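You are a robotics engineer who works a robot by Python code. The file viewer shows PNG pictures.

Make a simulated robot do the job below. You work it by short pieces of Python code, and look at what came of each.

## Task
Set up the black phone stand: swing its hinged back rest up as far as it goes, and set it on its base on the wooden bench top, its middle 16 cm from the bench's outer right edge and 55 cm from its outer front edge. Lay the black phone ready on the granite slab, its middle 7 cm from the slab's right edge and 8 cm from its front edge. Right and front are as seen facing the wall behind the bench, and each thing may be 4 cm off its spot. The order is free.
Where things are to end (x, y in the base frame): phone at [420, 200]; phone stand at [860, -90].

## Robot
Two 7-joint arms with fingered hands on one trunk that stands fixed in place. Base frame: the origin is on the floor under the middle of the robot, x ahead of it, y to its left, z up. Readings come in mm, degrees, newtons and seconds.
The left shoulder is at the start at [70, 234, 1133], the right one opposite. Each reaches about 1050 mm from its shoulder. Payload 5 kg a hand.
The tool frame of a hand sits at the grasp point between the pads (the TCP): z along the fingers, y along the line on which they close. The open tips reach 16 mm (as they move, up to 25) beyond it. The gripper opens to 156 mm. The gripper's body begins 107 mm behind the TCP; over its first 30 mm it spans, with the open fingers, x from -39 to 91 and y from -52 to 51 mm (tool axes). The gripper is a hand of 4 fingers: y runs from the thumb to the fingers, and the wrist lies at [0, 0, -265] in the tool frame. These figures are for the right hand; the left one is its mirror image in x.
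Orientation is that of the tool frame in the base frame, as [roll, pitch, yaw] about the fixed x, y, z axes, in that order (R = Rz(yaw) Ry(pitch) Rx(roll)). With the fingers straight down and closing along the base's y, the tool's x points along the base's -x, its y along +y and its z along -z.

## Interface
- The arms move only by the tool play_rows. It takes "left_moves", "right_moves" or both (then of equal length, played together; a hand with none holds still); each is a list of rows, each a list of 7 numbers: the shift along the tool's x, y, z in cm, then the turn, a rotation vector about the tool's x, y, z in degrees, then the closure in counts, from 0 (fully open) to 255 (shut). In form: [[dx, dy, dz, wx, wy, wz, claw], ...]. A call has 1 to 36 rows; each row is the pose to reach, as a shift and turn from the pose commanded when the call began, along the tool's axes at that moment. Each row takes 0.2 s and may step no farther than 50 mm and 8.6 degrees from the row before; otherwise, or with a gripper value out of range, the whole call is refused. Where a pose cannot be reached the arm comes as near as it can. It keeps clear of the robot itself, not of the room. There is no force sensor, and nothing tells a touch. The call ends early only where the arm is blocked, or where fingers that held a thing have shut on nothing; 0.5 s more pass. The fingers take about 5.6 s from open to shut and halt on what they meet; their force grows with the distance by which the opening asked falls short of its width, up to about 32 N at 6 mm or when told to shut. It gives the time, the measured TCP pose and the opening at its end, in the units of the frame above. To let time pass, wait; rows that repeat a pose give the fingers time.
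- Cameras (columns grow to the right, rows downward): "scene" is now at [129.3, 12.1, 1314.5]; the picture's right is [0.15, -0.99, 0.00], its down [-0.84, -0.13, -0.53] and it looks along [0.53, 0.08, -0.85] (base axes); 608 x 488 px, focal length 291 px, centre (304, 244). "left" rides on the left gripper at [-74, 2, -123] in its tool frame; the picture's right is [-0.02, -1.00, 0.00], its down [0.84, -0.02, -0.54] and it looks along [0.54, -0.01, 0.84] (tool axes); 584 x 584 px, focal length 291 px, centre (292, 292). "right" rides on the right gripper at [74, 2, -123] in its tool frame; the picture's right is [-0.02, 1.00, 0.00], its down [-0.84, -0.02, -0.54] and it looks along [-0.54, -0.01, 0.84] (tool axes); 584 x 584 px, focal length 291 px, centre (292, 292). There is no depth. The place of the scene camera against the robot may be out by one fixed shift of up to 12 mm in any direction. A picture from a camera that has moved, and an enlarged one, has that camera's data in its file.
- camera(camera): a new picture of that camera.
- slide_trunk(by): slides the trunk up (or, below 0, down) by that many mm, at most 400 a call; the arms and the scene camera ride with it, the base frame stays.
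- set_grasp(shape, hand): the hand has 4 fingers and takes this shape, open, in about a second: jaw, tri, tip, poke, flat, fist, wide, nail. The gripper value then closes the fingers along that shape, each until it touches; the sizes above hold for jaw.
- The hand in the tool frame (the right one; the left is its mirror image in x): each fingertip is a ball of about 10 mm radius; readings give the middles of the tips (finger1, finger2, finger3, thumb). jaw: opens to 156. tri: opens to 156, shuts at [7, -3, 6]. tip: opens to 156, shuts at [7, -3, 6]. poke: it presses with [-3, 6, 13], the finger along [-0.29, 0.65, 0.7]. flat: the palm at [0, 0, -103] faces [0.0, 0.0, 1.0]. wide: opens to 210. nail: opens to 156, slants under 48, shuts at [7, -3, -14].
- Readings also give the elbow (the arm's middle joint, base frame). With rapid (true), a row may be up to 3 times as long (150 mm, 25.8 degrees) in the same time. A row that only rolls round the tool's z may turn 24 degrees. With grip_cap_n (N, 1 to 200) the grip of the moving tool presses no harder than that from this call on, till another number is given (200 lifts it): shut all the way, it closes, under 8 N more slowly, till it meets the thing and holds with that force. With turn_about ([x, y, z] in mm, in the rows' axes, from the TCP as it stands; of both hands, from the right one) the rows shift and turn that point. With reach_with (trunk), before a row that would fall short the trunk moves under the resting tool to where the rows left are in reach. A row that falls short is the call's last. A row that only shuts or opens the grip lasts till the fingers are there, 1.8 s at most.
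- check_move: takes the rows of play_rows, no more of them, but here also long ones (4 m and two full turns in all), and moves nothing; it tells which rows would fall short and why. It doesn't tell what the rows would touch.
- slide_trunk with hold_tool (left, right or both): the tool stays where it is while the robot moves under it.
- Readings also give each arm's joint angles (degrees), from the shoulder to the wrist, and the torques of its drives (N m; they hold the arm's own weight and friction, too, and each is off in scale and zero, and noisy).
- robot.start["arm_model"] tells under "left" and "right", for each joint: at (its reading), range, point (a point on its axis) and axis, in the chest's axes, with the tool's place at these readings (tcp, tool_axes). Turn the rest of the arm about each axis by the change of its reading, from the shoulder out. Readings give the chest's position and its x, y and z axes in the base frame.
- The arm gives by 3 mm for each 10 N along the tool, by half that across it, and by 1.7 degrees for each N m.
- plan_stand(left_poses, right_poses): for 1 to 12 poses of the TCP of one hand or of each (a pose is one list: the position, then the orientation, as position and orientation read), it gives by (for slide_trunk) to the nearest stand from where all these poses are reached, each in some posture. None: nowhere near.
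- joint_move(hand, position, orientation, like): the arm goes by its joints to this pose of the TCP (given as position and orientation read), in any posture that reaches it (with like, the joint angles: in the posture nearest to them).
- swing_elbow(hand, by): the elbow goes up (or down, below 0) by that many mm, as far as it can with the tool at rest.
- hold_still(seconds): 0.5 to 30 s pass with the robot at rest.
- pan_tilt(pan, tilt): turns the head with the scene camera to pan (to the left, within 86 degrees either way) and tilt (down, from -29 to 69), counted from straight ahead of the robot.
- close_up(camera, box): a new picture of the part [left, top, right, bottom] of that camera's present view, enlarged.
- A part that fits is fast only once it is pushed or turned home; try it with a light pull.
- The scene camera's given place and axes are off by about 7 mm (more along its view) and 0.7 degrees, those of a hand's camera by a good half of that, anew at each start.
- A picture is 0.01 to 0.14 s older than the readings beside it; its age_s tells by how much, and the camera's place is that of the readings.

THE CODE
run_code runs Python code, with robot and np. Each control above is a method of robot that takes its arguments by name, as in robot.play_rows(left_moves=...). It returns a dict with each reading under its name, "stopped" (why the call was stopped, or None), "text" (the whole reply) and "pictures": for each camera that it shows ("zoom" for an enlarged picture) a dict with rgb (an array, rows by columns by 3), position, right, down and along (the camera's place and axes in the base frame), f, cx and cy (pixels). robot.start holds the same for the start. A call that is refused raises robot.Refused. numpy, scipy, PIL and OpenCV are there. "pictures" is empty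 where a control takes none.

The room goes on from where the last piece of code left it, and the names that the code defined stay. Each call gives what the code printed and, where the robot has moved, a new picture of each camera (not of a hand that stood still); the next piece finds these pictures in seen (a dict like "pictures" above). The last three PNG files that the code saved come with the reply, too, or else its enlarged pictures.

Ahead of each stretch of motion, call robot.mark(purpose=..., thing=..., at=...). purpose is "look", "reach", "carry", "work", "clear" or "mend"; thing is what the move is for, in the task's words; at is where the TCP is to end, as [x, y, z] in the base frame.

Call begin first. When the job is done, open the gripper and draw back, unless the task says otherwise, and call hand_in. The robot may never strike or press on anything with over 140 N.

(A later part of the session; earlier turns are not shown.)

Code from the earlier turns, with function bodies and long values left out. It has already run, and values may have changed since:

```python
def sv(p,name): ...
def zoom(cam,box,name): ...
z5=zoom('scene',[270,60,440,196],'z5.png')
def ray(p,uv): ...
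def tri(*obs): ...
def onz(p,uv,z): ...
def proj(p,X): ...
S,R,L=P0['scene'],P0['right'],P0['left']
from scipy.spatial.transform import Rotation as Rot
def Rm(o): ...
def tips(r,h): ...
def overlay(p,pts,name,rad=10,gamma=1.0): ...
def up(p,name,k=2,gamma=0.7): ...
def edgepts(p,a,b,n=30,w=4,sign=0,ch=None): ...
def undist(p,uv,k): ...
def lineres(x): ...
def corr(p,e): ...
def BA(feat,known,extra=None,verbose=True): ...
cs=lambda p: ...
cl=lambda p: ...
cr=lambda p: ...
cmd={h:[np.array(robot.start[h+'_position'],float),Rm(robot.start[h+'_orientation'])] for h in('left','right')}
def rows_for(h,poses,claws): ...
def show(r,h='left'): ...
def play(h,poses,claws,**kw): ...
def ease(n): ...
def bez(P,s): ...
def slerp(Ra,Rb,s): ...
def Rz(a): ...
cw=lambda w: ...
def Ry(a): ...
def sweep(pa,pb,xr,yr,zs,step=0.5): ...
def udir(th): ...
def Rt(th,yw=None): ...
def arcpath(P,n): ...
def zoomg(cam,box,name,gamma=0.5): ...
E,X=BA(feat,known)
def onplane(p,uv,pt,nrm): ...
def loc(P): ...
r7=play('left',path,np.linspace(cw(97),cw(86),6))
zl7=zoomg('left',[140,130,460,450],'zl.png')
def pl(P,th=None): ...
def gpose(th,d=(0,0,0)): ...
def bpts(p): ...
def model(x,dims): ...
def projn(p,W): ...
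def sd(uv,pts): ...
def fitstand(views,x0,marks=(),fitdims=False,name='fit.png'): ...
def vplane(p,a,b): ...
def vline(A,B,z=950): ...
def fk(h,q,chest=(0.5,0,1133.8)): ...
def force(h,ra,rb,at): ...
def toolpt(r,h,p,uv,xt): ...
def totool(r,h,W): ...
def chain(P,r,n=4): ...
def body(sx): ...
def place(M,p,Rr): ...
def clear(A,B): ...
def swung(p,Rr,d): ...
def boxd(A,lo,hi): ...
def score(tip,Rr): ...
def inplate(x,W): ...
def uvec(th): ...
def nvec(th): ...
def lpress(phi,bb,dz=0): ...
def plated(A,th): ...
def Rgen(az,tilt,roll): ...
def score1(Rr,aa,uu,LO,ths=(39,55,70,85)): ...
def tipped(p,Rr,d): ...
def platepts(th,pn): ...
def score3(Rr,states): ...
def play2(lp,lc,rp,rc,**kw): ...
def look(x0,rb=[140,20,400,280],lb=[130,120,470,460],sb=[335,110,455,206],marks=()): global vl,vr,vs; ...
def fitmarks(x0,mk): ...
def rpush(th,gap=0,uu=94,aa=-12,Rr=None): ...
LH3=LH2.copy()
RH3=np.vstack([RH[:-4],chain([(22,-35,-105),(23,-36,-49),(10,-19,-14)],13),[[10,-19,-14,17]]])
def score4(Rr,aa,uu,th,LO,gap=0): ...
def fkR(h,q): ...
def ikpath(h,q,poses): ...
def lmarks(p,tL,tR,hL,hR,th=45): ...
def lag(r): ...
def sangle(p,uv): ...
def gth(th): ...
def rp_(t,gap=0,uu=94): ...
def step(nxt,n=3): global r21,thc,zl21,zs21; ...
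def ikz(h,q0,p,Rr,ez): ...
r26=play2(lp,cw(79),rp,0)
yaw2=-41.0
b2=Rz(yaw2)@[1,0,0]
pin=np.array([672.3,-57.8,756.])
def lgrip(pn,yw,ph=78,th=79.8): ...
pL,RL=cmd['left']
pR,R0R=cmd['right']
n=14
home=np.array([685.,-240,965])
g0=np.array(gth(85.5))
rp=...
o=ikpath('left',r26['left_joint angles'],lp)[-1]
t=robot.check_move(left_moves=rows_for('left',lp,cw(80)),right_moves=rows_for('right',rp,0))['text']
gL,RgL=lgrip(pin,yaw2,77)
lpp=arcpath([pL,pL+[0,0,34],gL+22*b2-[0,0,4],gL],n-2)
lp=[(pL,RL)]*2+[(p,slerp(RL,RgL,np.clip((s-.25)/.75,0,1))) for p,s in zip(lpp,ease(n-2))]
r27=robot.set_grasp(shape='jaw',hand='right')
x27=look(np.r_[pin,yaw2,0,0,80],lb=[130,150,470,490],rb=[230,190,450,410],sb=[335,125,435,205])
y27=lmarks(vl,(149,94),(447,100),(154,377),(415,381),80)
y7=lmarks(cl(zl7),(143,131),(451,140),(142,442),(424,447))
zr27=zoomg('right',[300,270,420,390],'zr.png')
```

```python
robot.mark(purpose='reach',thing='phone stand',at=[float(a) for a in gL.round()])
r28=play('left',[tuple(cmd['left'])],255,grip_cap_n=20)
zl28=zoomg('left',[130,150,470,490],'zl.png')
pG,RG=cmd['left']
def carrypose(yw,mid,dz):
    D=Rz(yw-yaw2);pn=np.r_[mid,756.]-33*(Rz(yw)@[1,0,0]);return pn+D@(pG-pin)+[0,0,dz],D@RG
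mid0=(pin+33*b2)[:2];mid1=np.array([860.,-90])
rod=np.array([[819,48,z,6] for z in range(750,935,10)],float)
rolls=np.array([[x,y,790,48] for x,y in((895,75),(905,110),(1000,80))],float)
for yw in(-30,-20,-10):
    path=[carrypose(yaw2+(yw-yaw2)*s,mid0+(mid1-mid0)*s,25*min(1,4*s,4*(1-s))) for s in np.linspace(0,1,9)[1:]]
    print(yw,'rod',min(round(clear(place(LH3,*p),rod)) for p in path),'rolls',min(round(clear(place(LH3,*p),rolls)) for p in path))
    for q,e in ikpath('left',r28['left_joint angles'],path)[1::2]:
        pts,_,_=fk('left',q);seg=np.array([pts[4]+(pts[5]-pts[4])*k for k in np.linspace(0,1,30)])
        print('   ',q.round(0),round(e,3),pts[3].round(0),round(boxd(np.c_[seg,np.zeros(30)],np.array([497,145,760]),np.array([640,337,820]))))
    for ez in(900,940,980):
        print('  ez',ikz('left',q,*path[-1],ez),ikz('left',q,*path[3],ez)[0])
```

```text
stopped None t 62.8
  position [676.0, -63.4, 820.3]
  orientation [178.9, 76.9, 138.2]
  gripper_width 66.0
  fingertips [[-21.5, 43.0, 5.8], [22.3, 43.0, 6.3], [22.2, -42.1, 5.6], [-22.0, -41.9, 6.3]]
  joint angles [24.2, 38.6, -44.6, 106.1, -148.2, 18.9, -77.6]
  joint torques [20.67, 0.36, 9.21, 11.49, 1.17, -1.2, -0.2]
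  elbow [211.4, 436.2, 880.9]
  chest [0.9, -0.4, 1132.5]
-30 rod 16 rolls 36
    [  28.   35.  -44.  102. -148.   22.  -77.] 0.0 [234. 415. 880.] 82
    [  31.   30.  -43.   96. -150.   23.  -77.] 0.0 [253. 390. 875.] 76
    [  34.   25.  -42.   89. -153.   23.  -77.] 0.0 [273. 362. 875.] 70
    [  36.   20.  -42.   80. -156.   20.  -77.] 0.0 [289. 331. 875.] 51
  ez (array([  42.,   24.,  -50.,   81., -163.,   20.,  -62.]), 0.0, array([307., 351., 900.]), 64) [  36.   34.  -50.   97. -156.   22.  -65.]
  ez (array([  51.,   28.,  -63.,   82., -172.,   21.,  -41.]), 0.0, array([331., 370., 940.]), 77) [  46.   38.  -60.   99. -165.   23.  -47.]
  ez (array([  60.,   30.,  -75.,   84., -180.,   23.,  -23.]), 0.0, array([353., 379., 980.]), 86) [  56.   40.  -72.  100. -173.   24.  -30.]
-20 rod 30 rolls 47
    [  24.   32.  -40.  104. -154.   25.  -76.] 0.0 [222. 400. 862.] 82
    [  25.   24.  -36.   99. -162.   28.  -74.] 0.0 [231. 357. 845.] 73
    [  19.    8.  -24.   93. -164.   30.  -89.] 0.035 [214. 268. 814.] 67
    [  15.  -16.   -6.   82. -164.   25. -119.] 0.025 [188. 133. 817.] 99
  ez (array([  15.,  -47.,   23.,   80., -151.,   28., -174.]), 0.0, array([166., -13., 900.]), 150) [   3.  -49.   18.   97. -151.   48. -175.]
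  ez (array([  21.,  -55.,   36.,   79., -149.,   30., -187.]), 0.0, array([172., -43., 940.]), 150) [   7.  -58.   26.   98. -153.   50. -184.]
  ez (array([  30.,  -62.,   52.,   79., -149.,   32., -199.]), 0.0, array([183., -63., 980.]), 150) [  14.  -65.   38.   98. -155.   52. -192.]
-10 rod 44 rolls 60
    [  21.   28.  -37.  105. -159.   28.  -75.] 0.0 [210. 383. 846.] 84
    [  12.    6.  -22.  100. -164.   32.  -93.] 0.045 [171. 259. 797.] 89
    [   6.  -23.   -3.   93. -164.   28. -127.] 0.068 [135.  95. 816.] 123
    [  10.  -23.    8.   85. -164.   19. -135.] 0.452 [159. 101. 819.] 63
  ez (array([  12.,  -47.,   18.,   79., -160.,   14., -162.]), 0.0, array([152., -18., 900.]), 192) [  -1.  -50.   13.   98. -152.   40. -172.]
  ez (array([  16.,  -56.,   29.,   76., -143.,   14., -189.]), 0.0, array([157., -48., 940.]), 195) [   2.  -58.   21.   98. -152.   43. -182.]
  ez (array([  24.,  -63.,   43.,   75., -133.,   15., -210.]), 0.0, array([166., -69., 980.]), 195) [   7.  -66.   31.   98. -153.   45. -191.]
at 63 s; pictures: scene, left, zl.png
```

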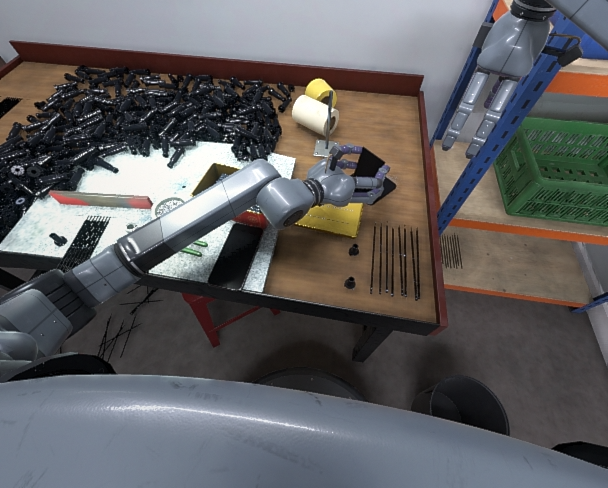

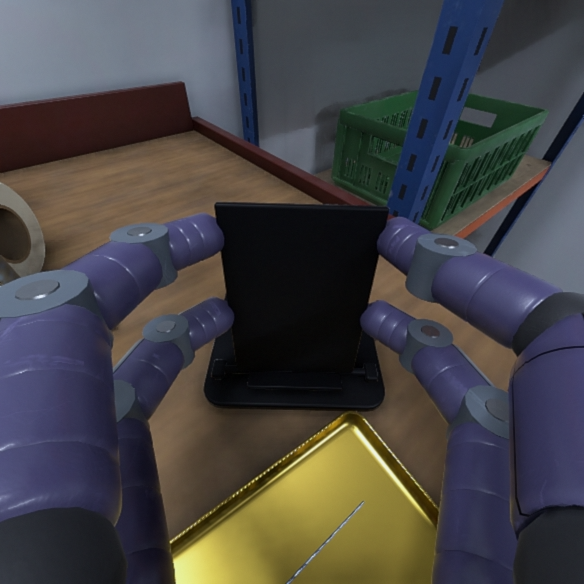

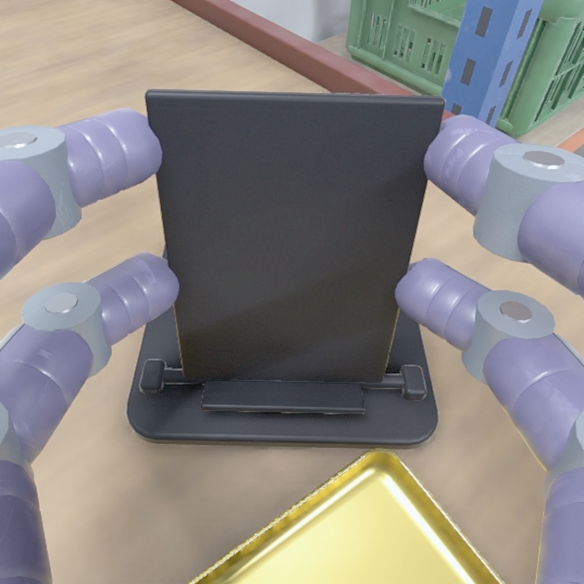

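```python
ywF=-29.;mid1=np.array([860.,-94])
CP=[np.r_[mid0,0],np.r_[mid0+[2,-2],36],np.r_[mid0+[60,-32],24],np.r_[mid1+[-50,-18],26],np.r_[mid1,30],np.r_[mid1,12]]
n=14;cp=arcpath(CP,n)
path=[carrypose(yaw2+(ywF-yaw2)*np.clip((c[0]-mid0[0])/(mid1[0]-mid0[0]),0,1),c[:2],c[2]) for c in cp]
print([round(clear(place(LH3,*p),rod)) for p in path],np.round(cp))
for q,e in ikpath('left',r28['left_joint angles'],path)[1::3]: print(q.round(0),round(e,3),fk('left',q)[0][3].round(0))
t=robot.check_move(left_moves=rows_for('left',path+[carrypose(ywF,mid1,0)],255))['text'];print(t)
if 'every row' in t:
    robot.mark(purpose='carry',thing='phone stand',at=[float(a) for a in carrypose(ywF,mid1,0)[0].round()])
    r29=play('left',path,255)
    zl29=zoomg('left',[130,150,470,490],'zl.png');zr29=zoomg('right',[140,250,330,440],'zr.png');zs29=zoomg('scene',[315,85,435,181],'zs.png')
```

```text
[104, 103, 98, 91, 82, 74, 65, 55, 45, 36, 28, 23, 21, 21] [[ 697.  -80.    3.]
 [ 700.  -81.   10.]
 [ 708.  -85.   17.]
 [ 720.  -90.   22.]
 [ 737.  -95.   25.]
 [ 755.  -99.   26.]
 [ 774. -102.   26.]
 [ 794. -103.   26.]
 [ 812. -103.   26.]
 [ 829. -101.   25.]
 [ 844.  -98.   23.]
 [ 854.  -96.   20.]
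 [ 860.  -94.   15.]
 [ 860.  -94.   12.]]
[  25.   39.  -45.  106. -147.   20.  -78.] 0.0 [214. 436. 883.]
[  28.   32.  -43.  102. -150.   23.  -77.] 0.0 [234. 403. 872.]
[  31.   25.  -42.   93. -155.   25.  -76.] 0.0 [261. 361. 865.]
[  34.   20.  -40.   85. -158.   24.  -76.] 0.0 [282. 332. 869.]
[  35.   18.  -40.   81. -159.   23.  -76.] 0.0 [287. 323. 870.]
every row is in reach
left fingertips at the last pose, as now bent (base frame): [[866.0, -48.0, 842.0], [858.0, -43.0, 799.0], [817.0, -118.0, 799.0], [825.0, -123.0, 841.0]]
stopped None t 66.1
  position [837.7, -80.6, 833.4]
  orientation [-178.8, 76.8, 152.3]
  gripper_width 65.9
  fingertips [[-21.5, 43.0, 5.8], [22.3, 43.0, 6.3], [22.2, -42.1, 5.6], [-22.0, -41.9, 6.3]]
  joint angles [35.2, 17.9, -40.0, 81.0, -158.8, 22.6, -76.0]
  joint torques [28.12, -4.73, 8.36, 14.42, 1.16, -1.87, -0.17]
  elbow [285.5, 323.6, 869.2]
  chest [1.1, -0.5, 1132.5]
at 66 s; pictures: scene, left, zl.png, zr.png, zs.png
```

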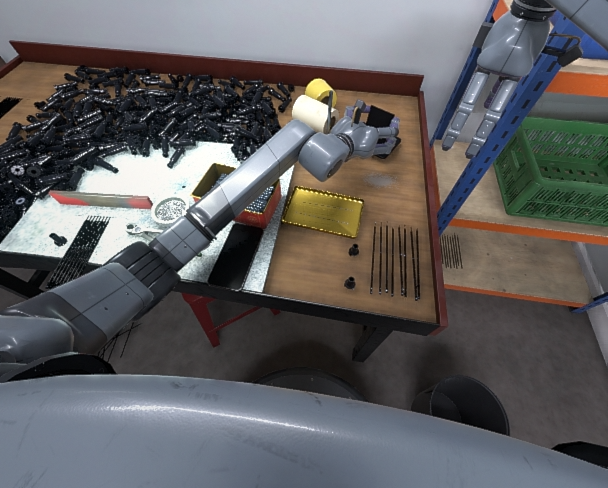

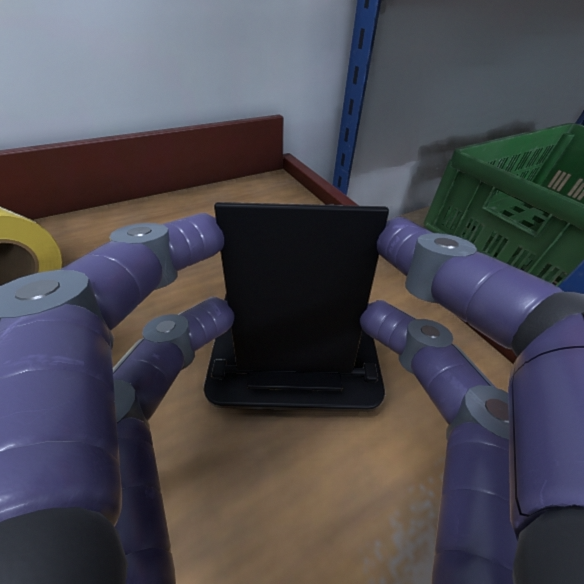

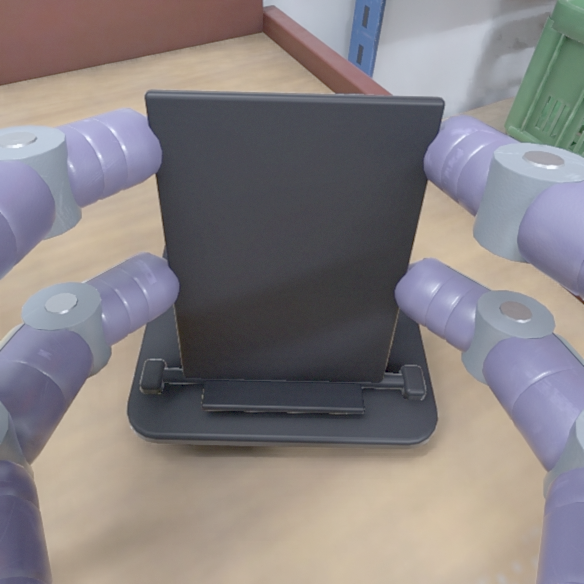

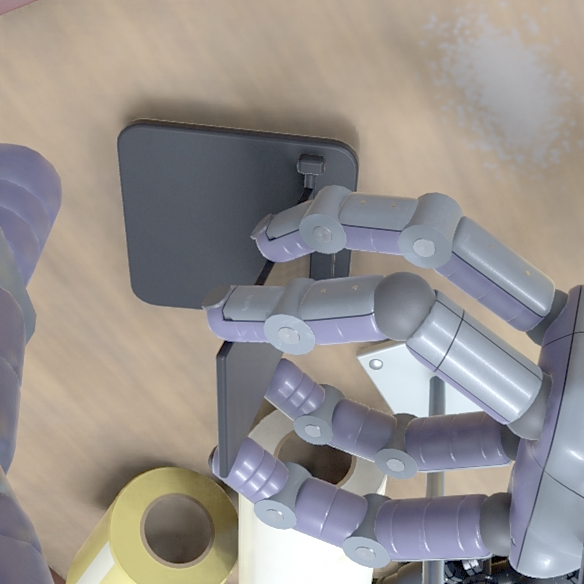

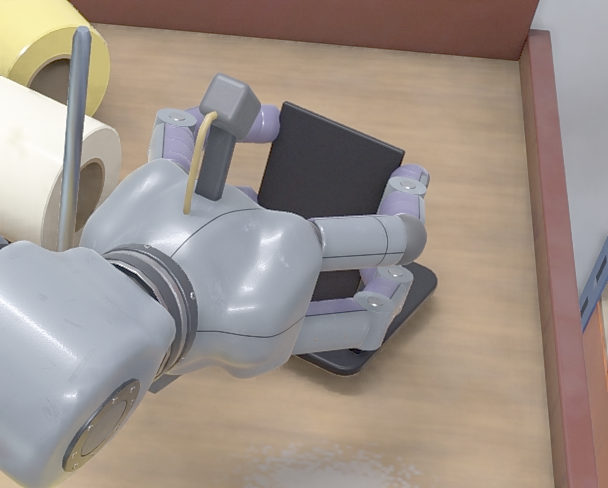

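```python
r30=play('left',[carrypose(ywF,mid1,12-13.3*s) for s in ease(4)],255)
print('F',force('left',r29,r30,np.r_[mid1,750]))
robot.mark(purpose='clear',thing='phone stand',at=[720,-15,930])
r31=play('left',[tuple(cmd['left'])],cw(86))
zl31=zoomg('left',[130,150,470,490],'zl.png');zr31=zoomg('right',[140,250,330,440],'zr.png')
```

```text
stopped None t 67.1
  position [836.5, -81.6, 821.7]
  orientation [-179.2, 77.0, 151.8]
  gripper_width 65.9
  fingertips [[-21.5, 43.0, 5.8], [22.3, 43.0, 6.3], [22.2, -42.1, 5.6], [-22.0, -41.9, 6.3]]
  joint angles [33.0, 16.3, -37.9, 79.8, -157.4, 21.3, -80.5]
  joint torques [25.89, -4.23, 6.95, 12.52, 1.24, -1.01, -0.05]
  elbow [278.4, 311.1, 860.8]
  chest [-0.4, 0.8, 1135.0]
F [0.5 1.1 3.3]
stopped None t 68.2
  position [835.7, -82.0, 819.4]
  orientation [-179.5, 77.0, 151.4]
  gripper_width 84.9
  fingertips [[-22.7, 51.9, 5.4], [22.1, 51.5, 5.6], [22.2, -51.7, 5.9], [-22.4, -52.4, 6.4]]
  joint angles [33.0, 16.3, -37.9, 79.6, -157.6, 21.2, -80.5]
  joint torques [26.95, -5.03, 6.93, 13.61, 1.22, -1.33, -0.19]
  elbow [279.3, 312.1, 861.8]
  chest [-0.1, 0.9, 1134.8]
at 68 s; pictures: scene, left, zl.png, zr.png
```

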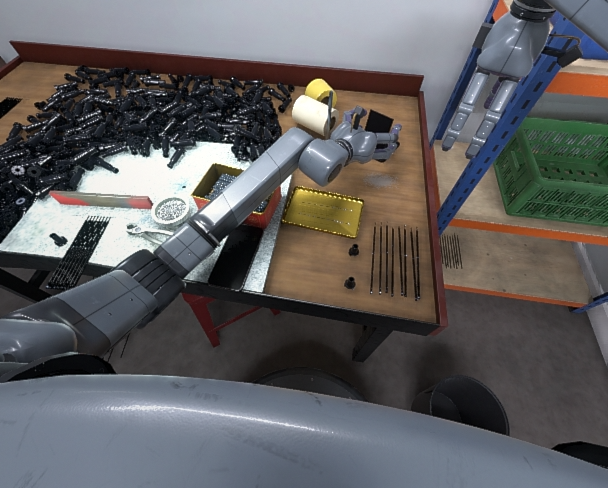

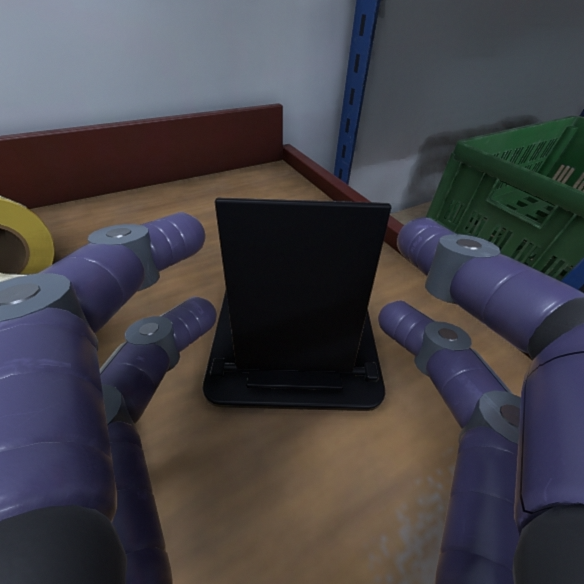

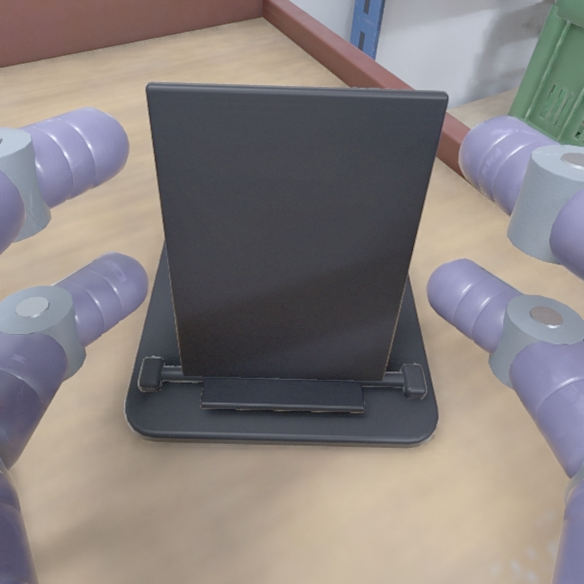

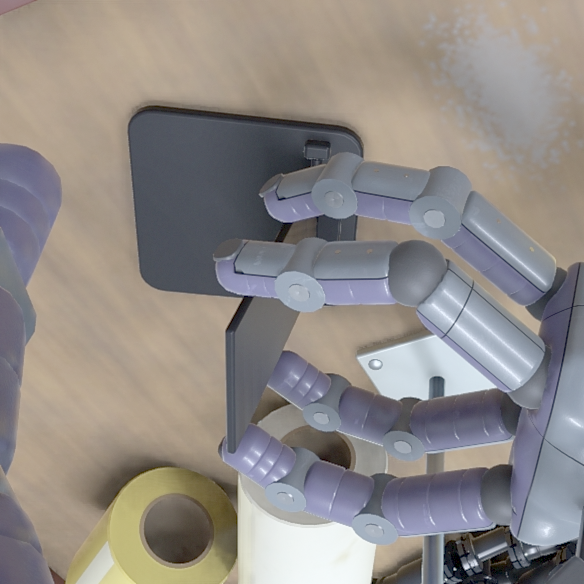

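```python
yaw2=-29.;b2=Rz(yaw2)@[1,0,0];a2=Rz(yaw2)@[0,1,0];pin=np.r_[mid1,756.]-33*b2
y31=lmarks(cl(zl31),(147,88),(448,97),(152,374),(415,380),80)
pL,RL=cmd['left'];end=np.array([680.,-10,930]);Re=Rt(52,-30)
n=16;ss=ease(n)
path=[(p,slerp(RL,Re,np.clip((s-.1)/.9,0,1))) for p,s in zip(arcpath([pL,pL-55*b2+[0,0,15],(740,-45,880),end],n),ss)]
cl_=[cw(86)]*7+list(np.linspace(cw(86),0,10)[1:])
LHo=np.vstack([LH3]+[chain([(22*sx,32*sy,-105),(22*sx,72*sy,-60),(22*sx,88*sy,6)],14) for sx in(-1,1) for sy in(-1,1)])
RHo=place(LHo*[-1,1,1,1],*cmd['right'])
print([(round(clear(place(LH3 if i<7 else LHo,*p),rod)),round(plated(place(LH3,*p),80)),round(clear(place(LHo,*p),RHo))) for i,p in enumerate(path)])
ok=True
for q,e in ikpath('left',r31['left_joint angles'],path)[1::2]:
    pts,_,_=fk('left',q);seg=np.array([pts[4]+(pts[5]-pts[4])*k for k in np.linspace(0,1,30)])
    print(q.round(0),round(e,3),pts[3].round(0),round(boxd(np.c_[seg,np.zeros(30)],np.array([497,145,760]),np.array([640,337,820]))));ok&=pts[3][2]>845 and e<.01
t=robot.check_move(left_moves=rows_for('left',path,cl_))['text'];print(t)
ok&=min(clear(place(LH3 if i<7 else LHo,*p),rod) for i,p in enumerate(path))>14
if ok and 'every row' in t:
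    robot.mark(purpose='clear',thing='phone stand',at=[float(a) for a in end])
    r32=play('left',path,cl_)
    zr32=zoomg('right',[140,250,330,440],'zr.png');zs32=zoomg('scene',[290,70,450,198],'zs.png');zp32=zoomg('scene',[110,150,310,310],'zp.png',0.8)
```

```text
left-cam: pin [827.4 -77.3 755.7] yaw,roll [-29.3  -0.4] plate 79.9 res 2.1
[(20, 2, 121), (19, 4, 121), (19, 9, 120), (20, 19, 118), (22, 32, 114), (25, 47, 110), (29, 62, 107), (6, 79, 100), (9, 96, 93), (18, 112, 86), (28, 128, 81), (38, 142, 80), (47, 155, 78), (54, 164, 76), (59, 170, 76), (61, 172, 76)]
[  32.   17.  -37.   82. -158.   22.  -80.] 0.0 [273. 319. 858.] 45
[  30.   19.  -36.   88. -158.   26.  -80.] 0.0 [261. 332. 854.] 57
[  29.   22.  -35.   95. -156.   36.  -79.] 0.0 [254. 348. 855.] 84
[  29.   25.  -34.  102. -154.   46.  -78.] 0.0 [252. 364. 861.] 117
[  30.   27.  -32.  108. -150.   56.  -77.] 0.0 [256. 376. 870.] 145
[  32.   28.  -31.  111. -147.   65.  -77.] 0.0 [263. 384. 879.] 164
[  34.   29.  -30.  113. -145.   71.  -76.] 0.001 [268. 389. 887.] 173
[  34.   29.  -30.  114. -144.   73.  -76.] 0.0 [271. 391. 890.] 176
every row is in reach
left fingertips at the last pose, as now bent (base frame): [[722.0, 25.0, 944.0], [698.0, 39.0, 909.0], [646.0, -51.0, 909.0], [669.0, -66.0, 944.0]]
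at 68 s; pictures: scene
```

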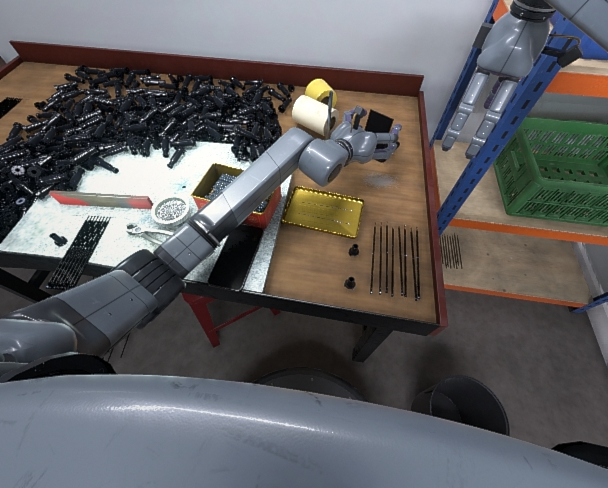

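```python
cl_=[cw(86)]*8+list(np.linspace(cw(86),0,9)[1:])
robot.mark(purpose='clear',thing='phone stand',at=[float(a) for a in end])
r32=play('left',path,cl_)
zr32=zoomg('right',[140,250,330,440],'zr.png');zl32=zoomg('left',[170,0,430,260],'zl.png');zp32=zoomg('scene',[110,150,380,310],'zp.png',0.8)
```

```text
stopped None t 71.9
  position [679.8, -10.0, 931.2]
  orientation [180.0, 51.9, 150.0]
  gripper_width 153.5
  fingertips [[-21.7, 88.1, 7.0], [22.0, 87.2, 6.4], [22.3, -87.9, 6.4], [-22.8, -86.5, 6.2]]
  joint angles [34.4, 29.1, -30.2, 114.1, -143.9, 73.4, -75.9]
  joint torques [23.23, -1.47, 7.82, 8.97, 0.8, -0.94, -0.2]
  elbow [269.2, 388.3, 892.2]
  chest [-0.1, 0.8, 1135.1]
at 72 s; pictures: scene, left, zr.png, zl.png, zp.png
```

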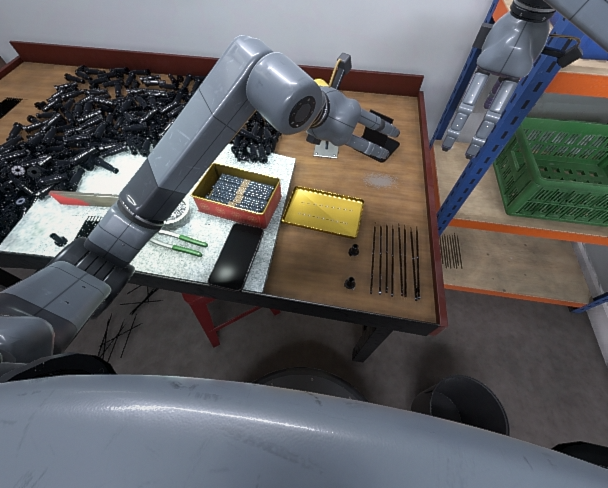

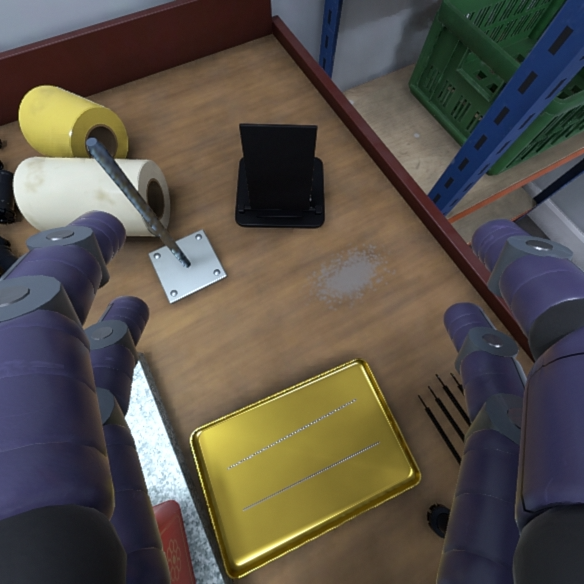

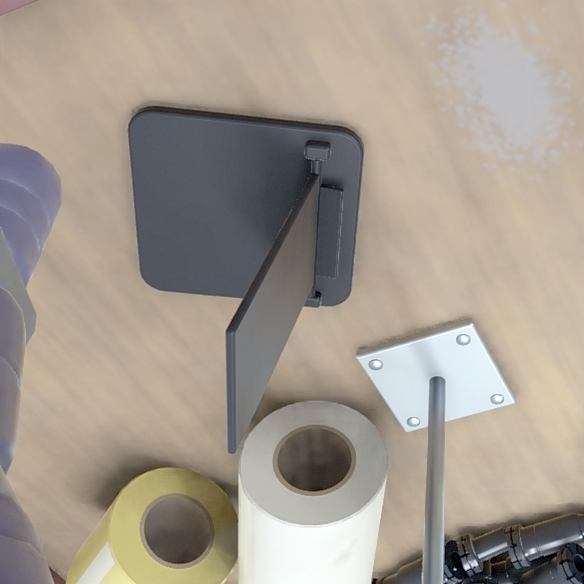

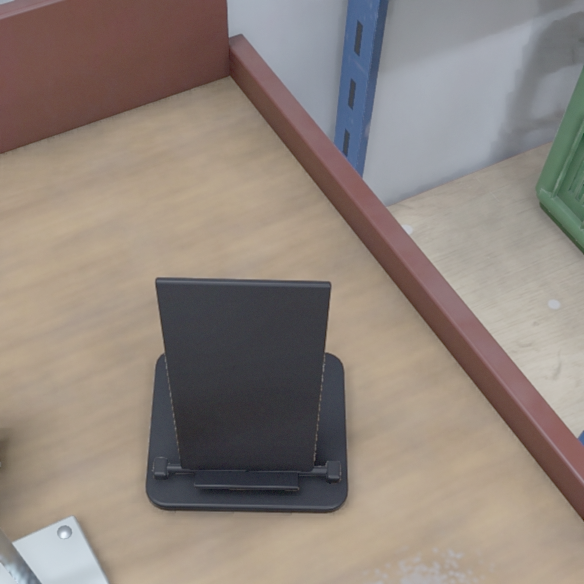

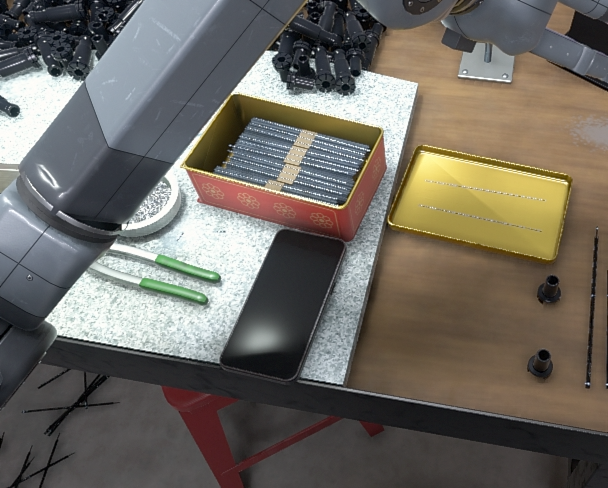

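```python
yF=lmarks(cl(zl32),(156,281),(331,285),(161,466),(334,469),80)
print('stand middle',(yF[:3]+33*(Rz(yF[3])@[1,0,0])).round(0),'right cam',np.mean([onz(cr(zr32),uv,752) for uv in[(133,113),(358,133),(348,301),(145,286)]],0).round(0))
q=cs(zp32)
print('phone',np.mean([onz(q,uv,771) for uv in[(279,230),(345,240),(296,378),(221,365)]],0).round(0))
print('lid now',[onz(q,uv,757)[:2] for uv in[(420,146),(572,177),(557,260),(389,226)]])
print('lid start',[onz(cs(S),np.array(uv)/2,757)[:2] for uv in[(603,368),(736,391),(726,467),(576,441)]])
print('tin',onz(q,(183,166),819),X['tinT'].round(0),'pliers',onz(q,(206,300),767),X['pl2'].round(0),'rod plate',onz(q,(459,77),750),onz(cs(z5),(156,343),750))
```

```text
left-cam: pin [830.7 -78.4 757.3] yaw,roll [-29.3  -0.4] plate 80.1 res 0.8
stand middle [860. -95. 757.] right cam [857. -94. 752.]
phone [419. 202. 771.]
lid now [array([652.9, 110.2]), array([633.4, -68.4]), array([517. , -58.5]), array([532.5, 123.2])]
lid start [array([662.8,  98.5]), array([650.2, -77.7]), array([528.6, -70.9]), array([538.2, 111.3])]
tin [529.3 333.5 819. ] [528. 335. 819.] pliers [407.7 281.4 767. ] [409. 280. 767.] rod plate [785.9  82.5 750. ] [785.2  83.1 750. ]
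at 72 s; pictures: none, as the robot has not moved
```

Request:
hand_in()

```text
Handed in.
```

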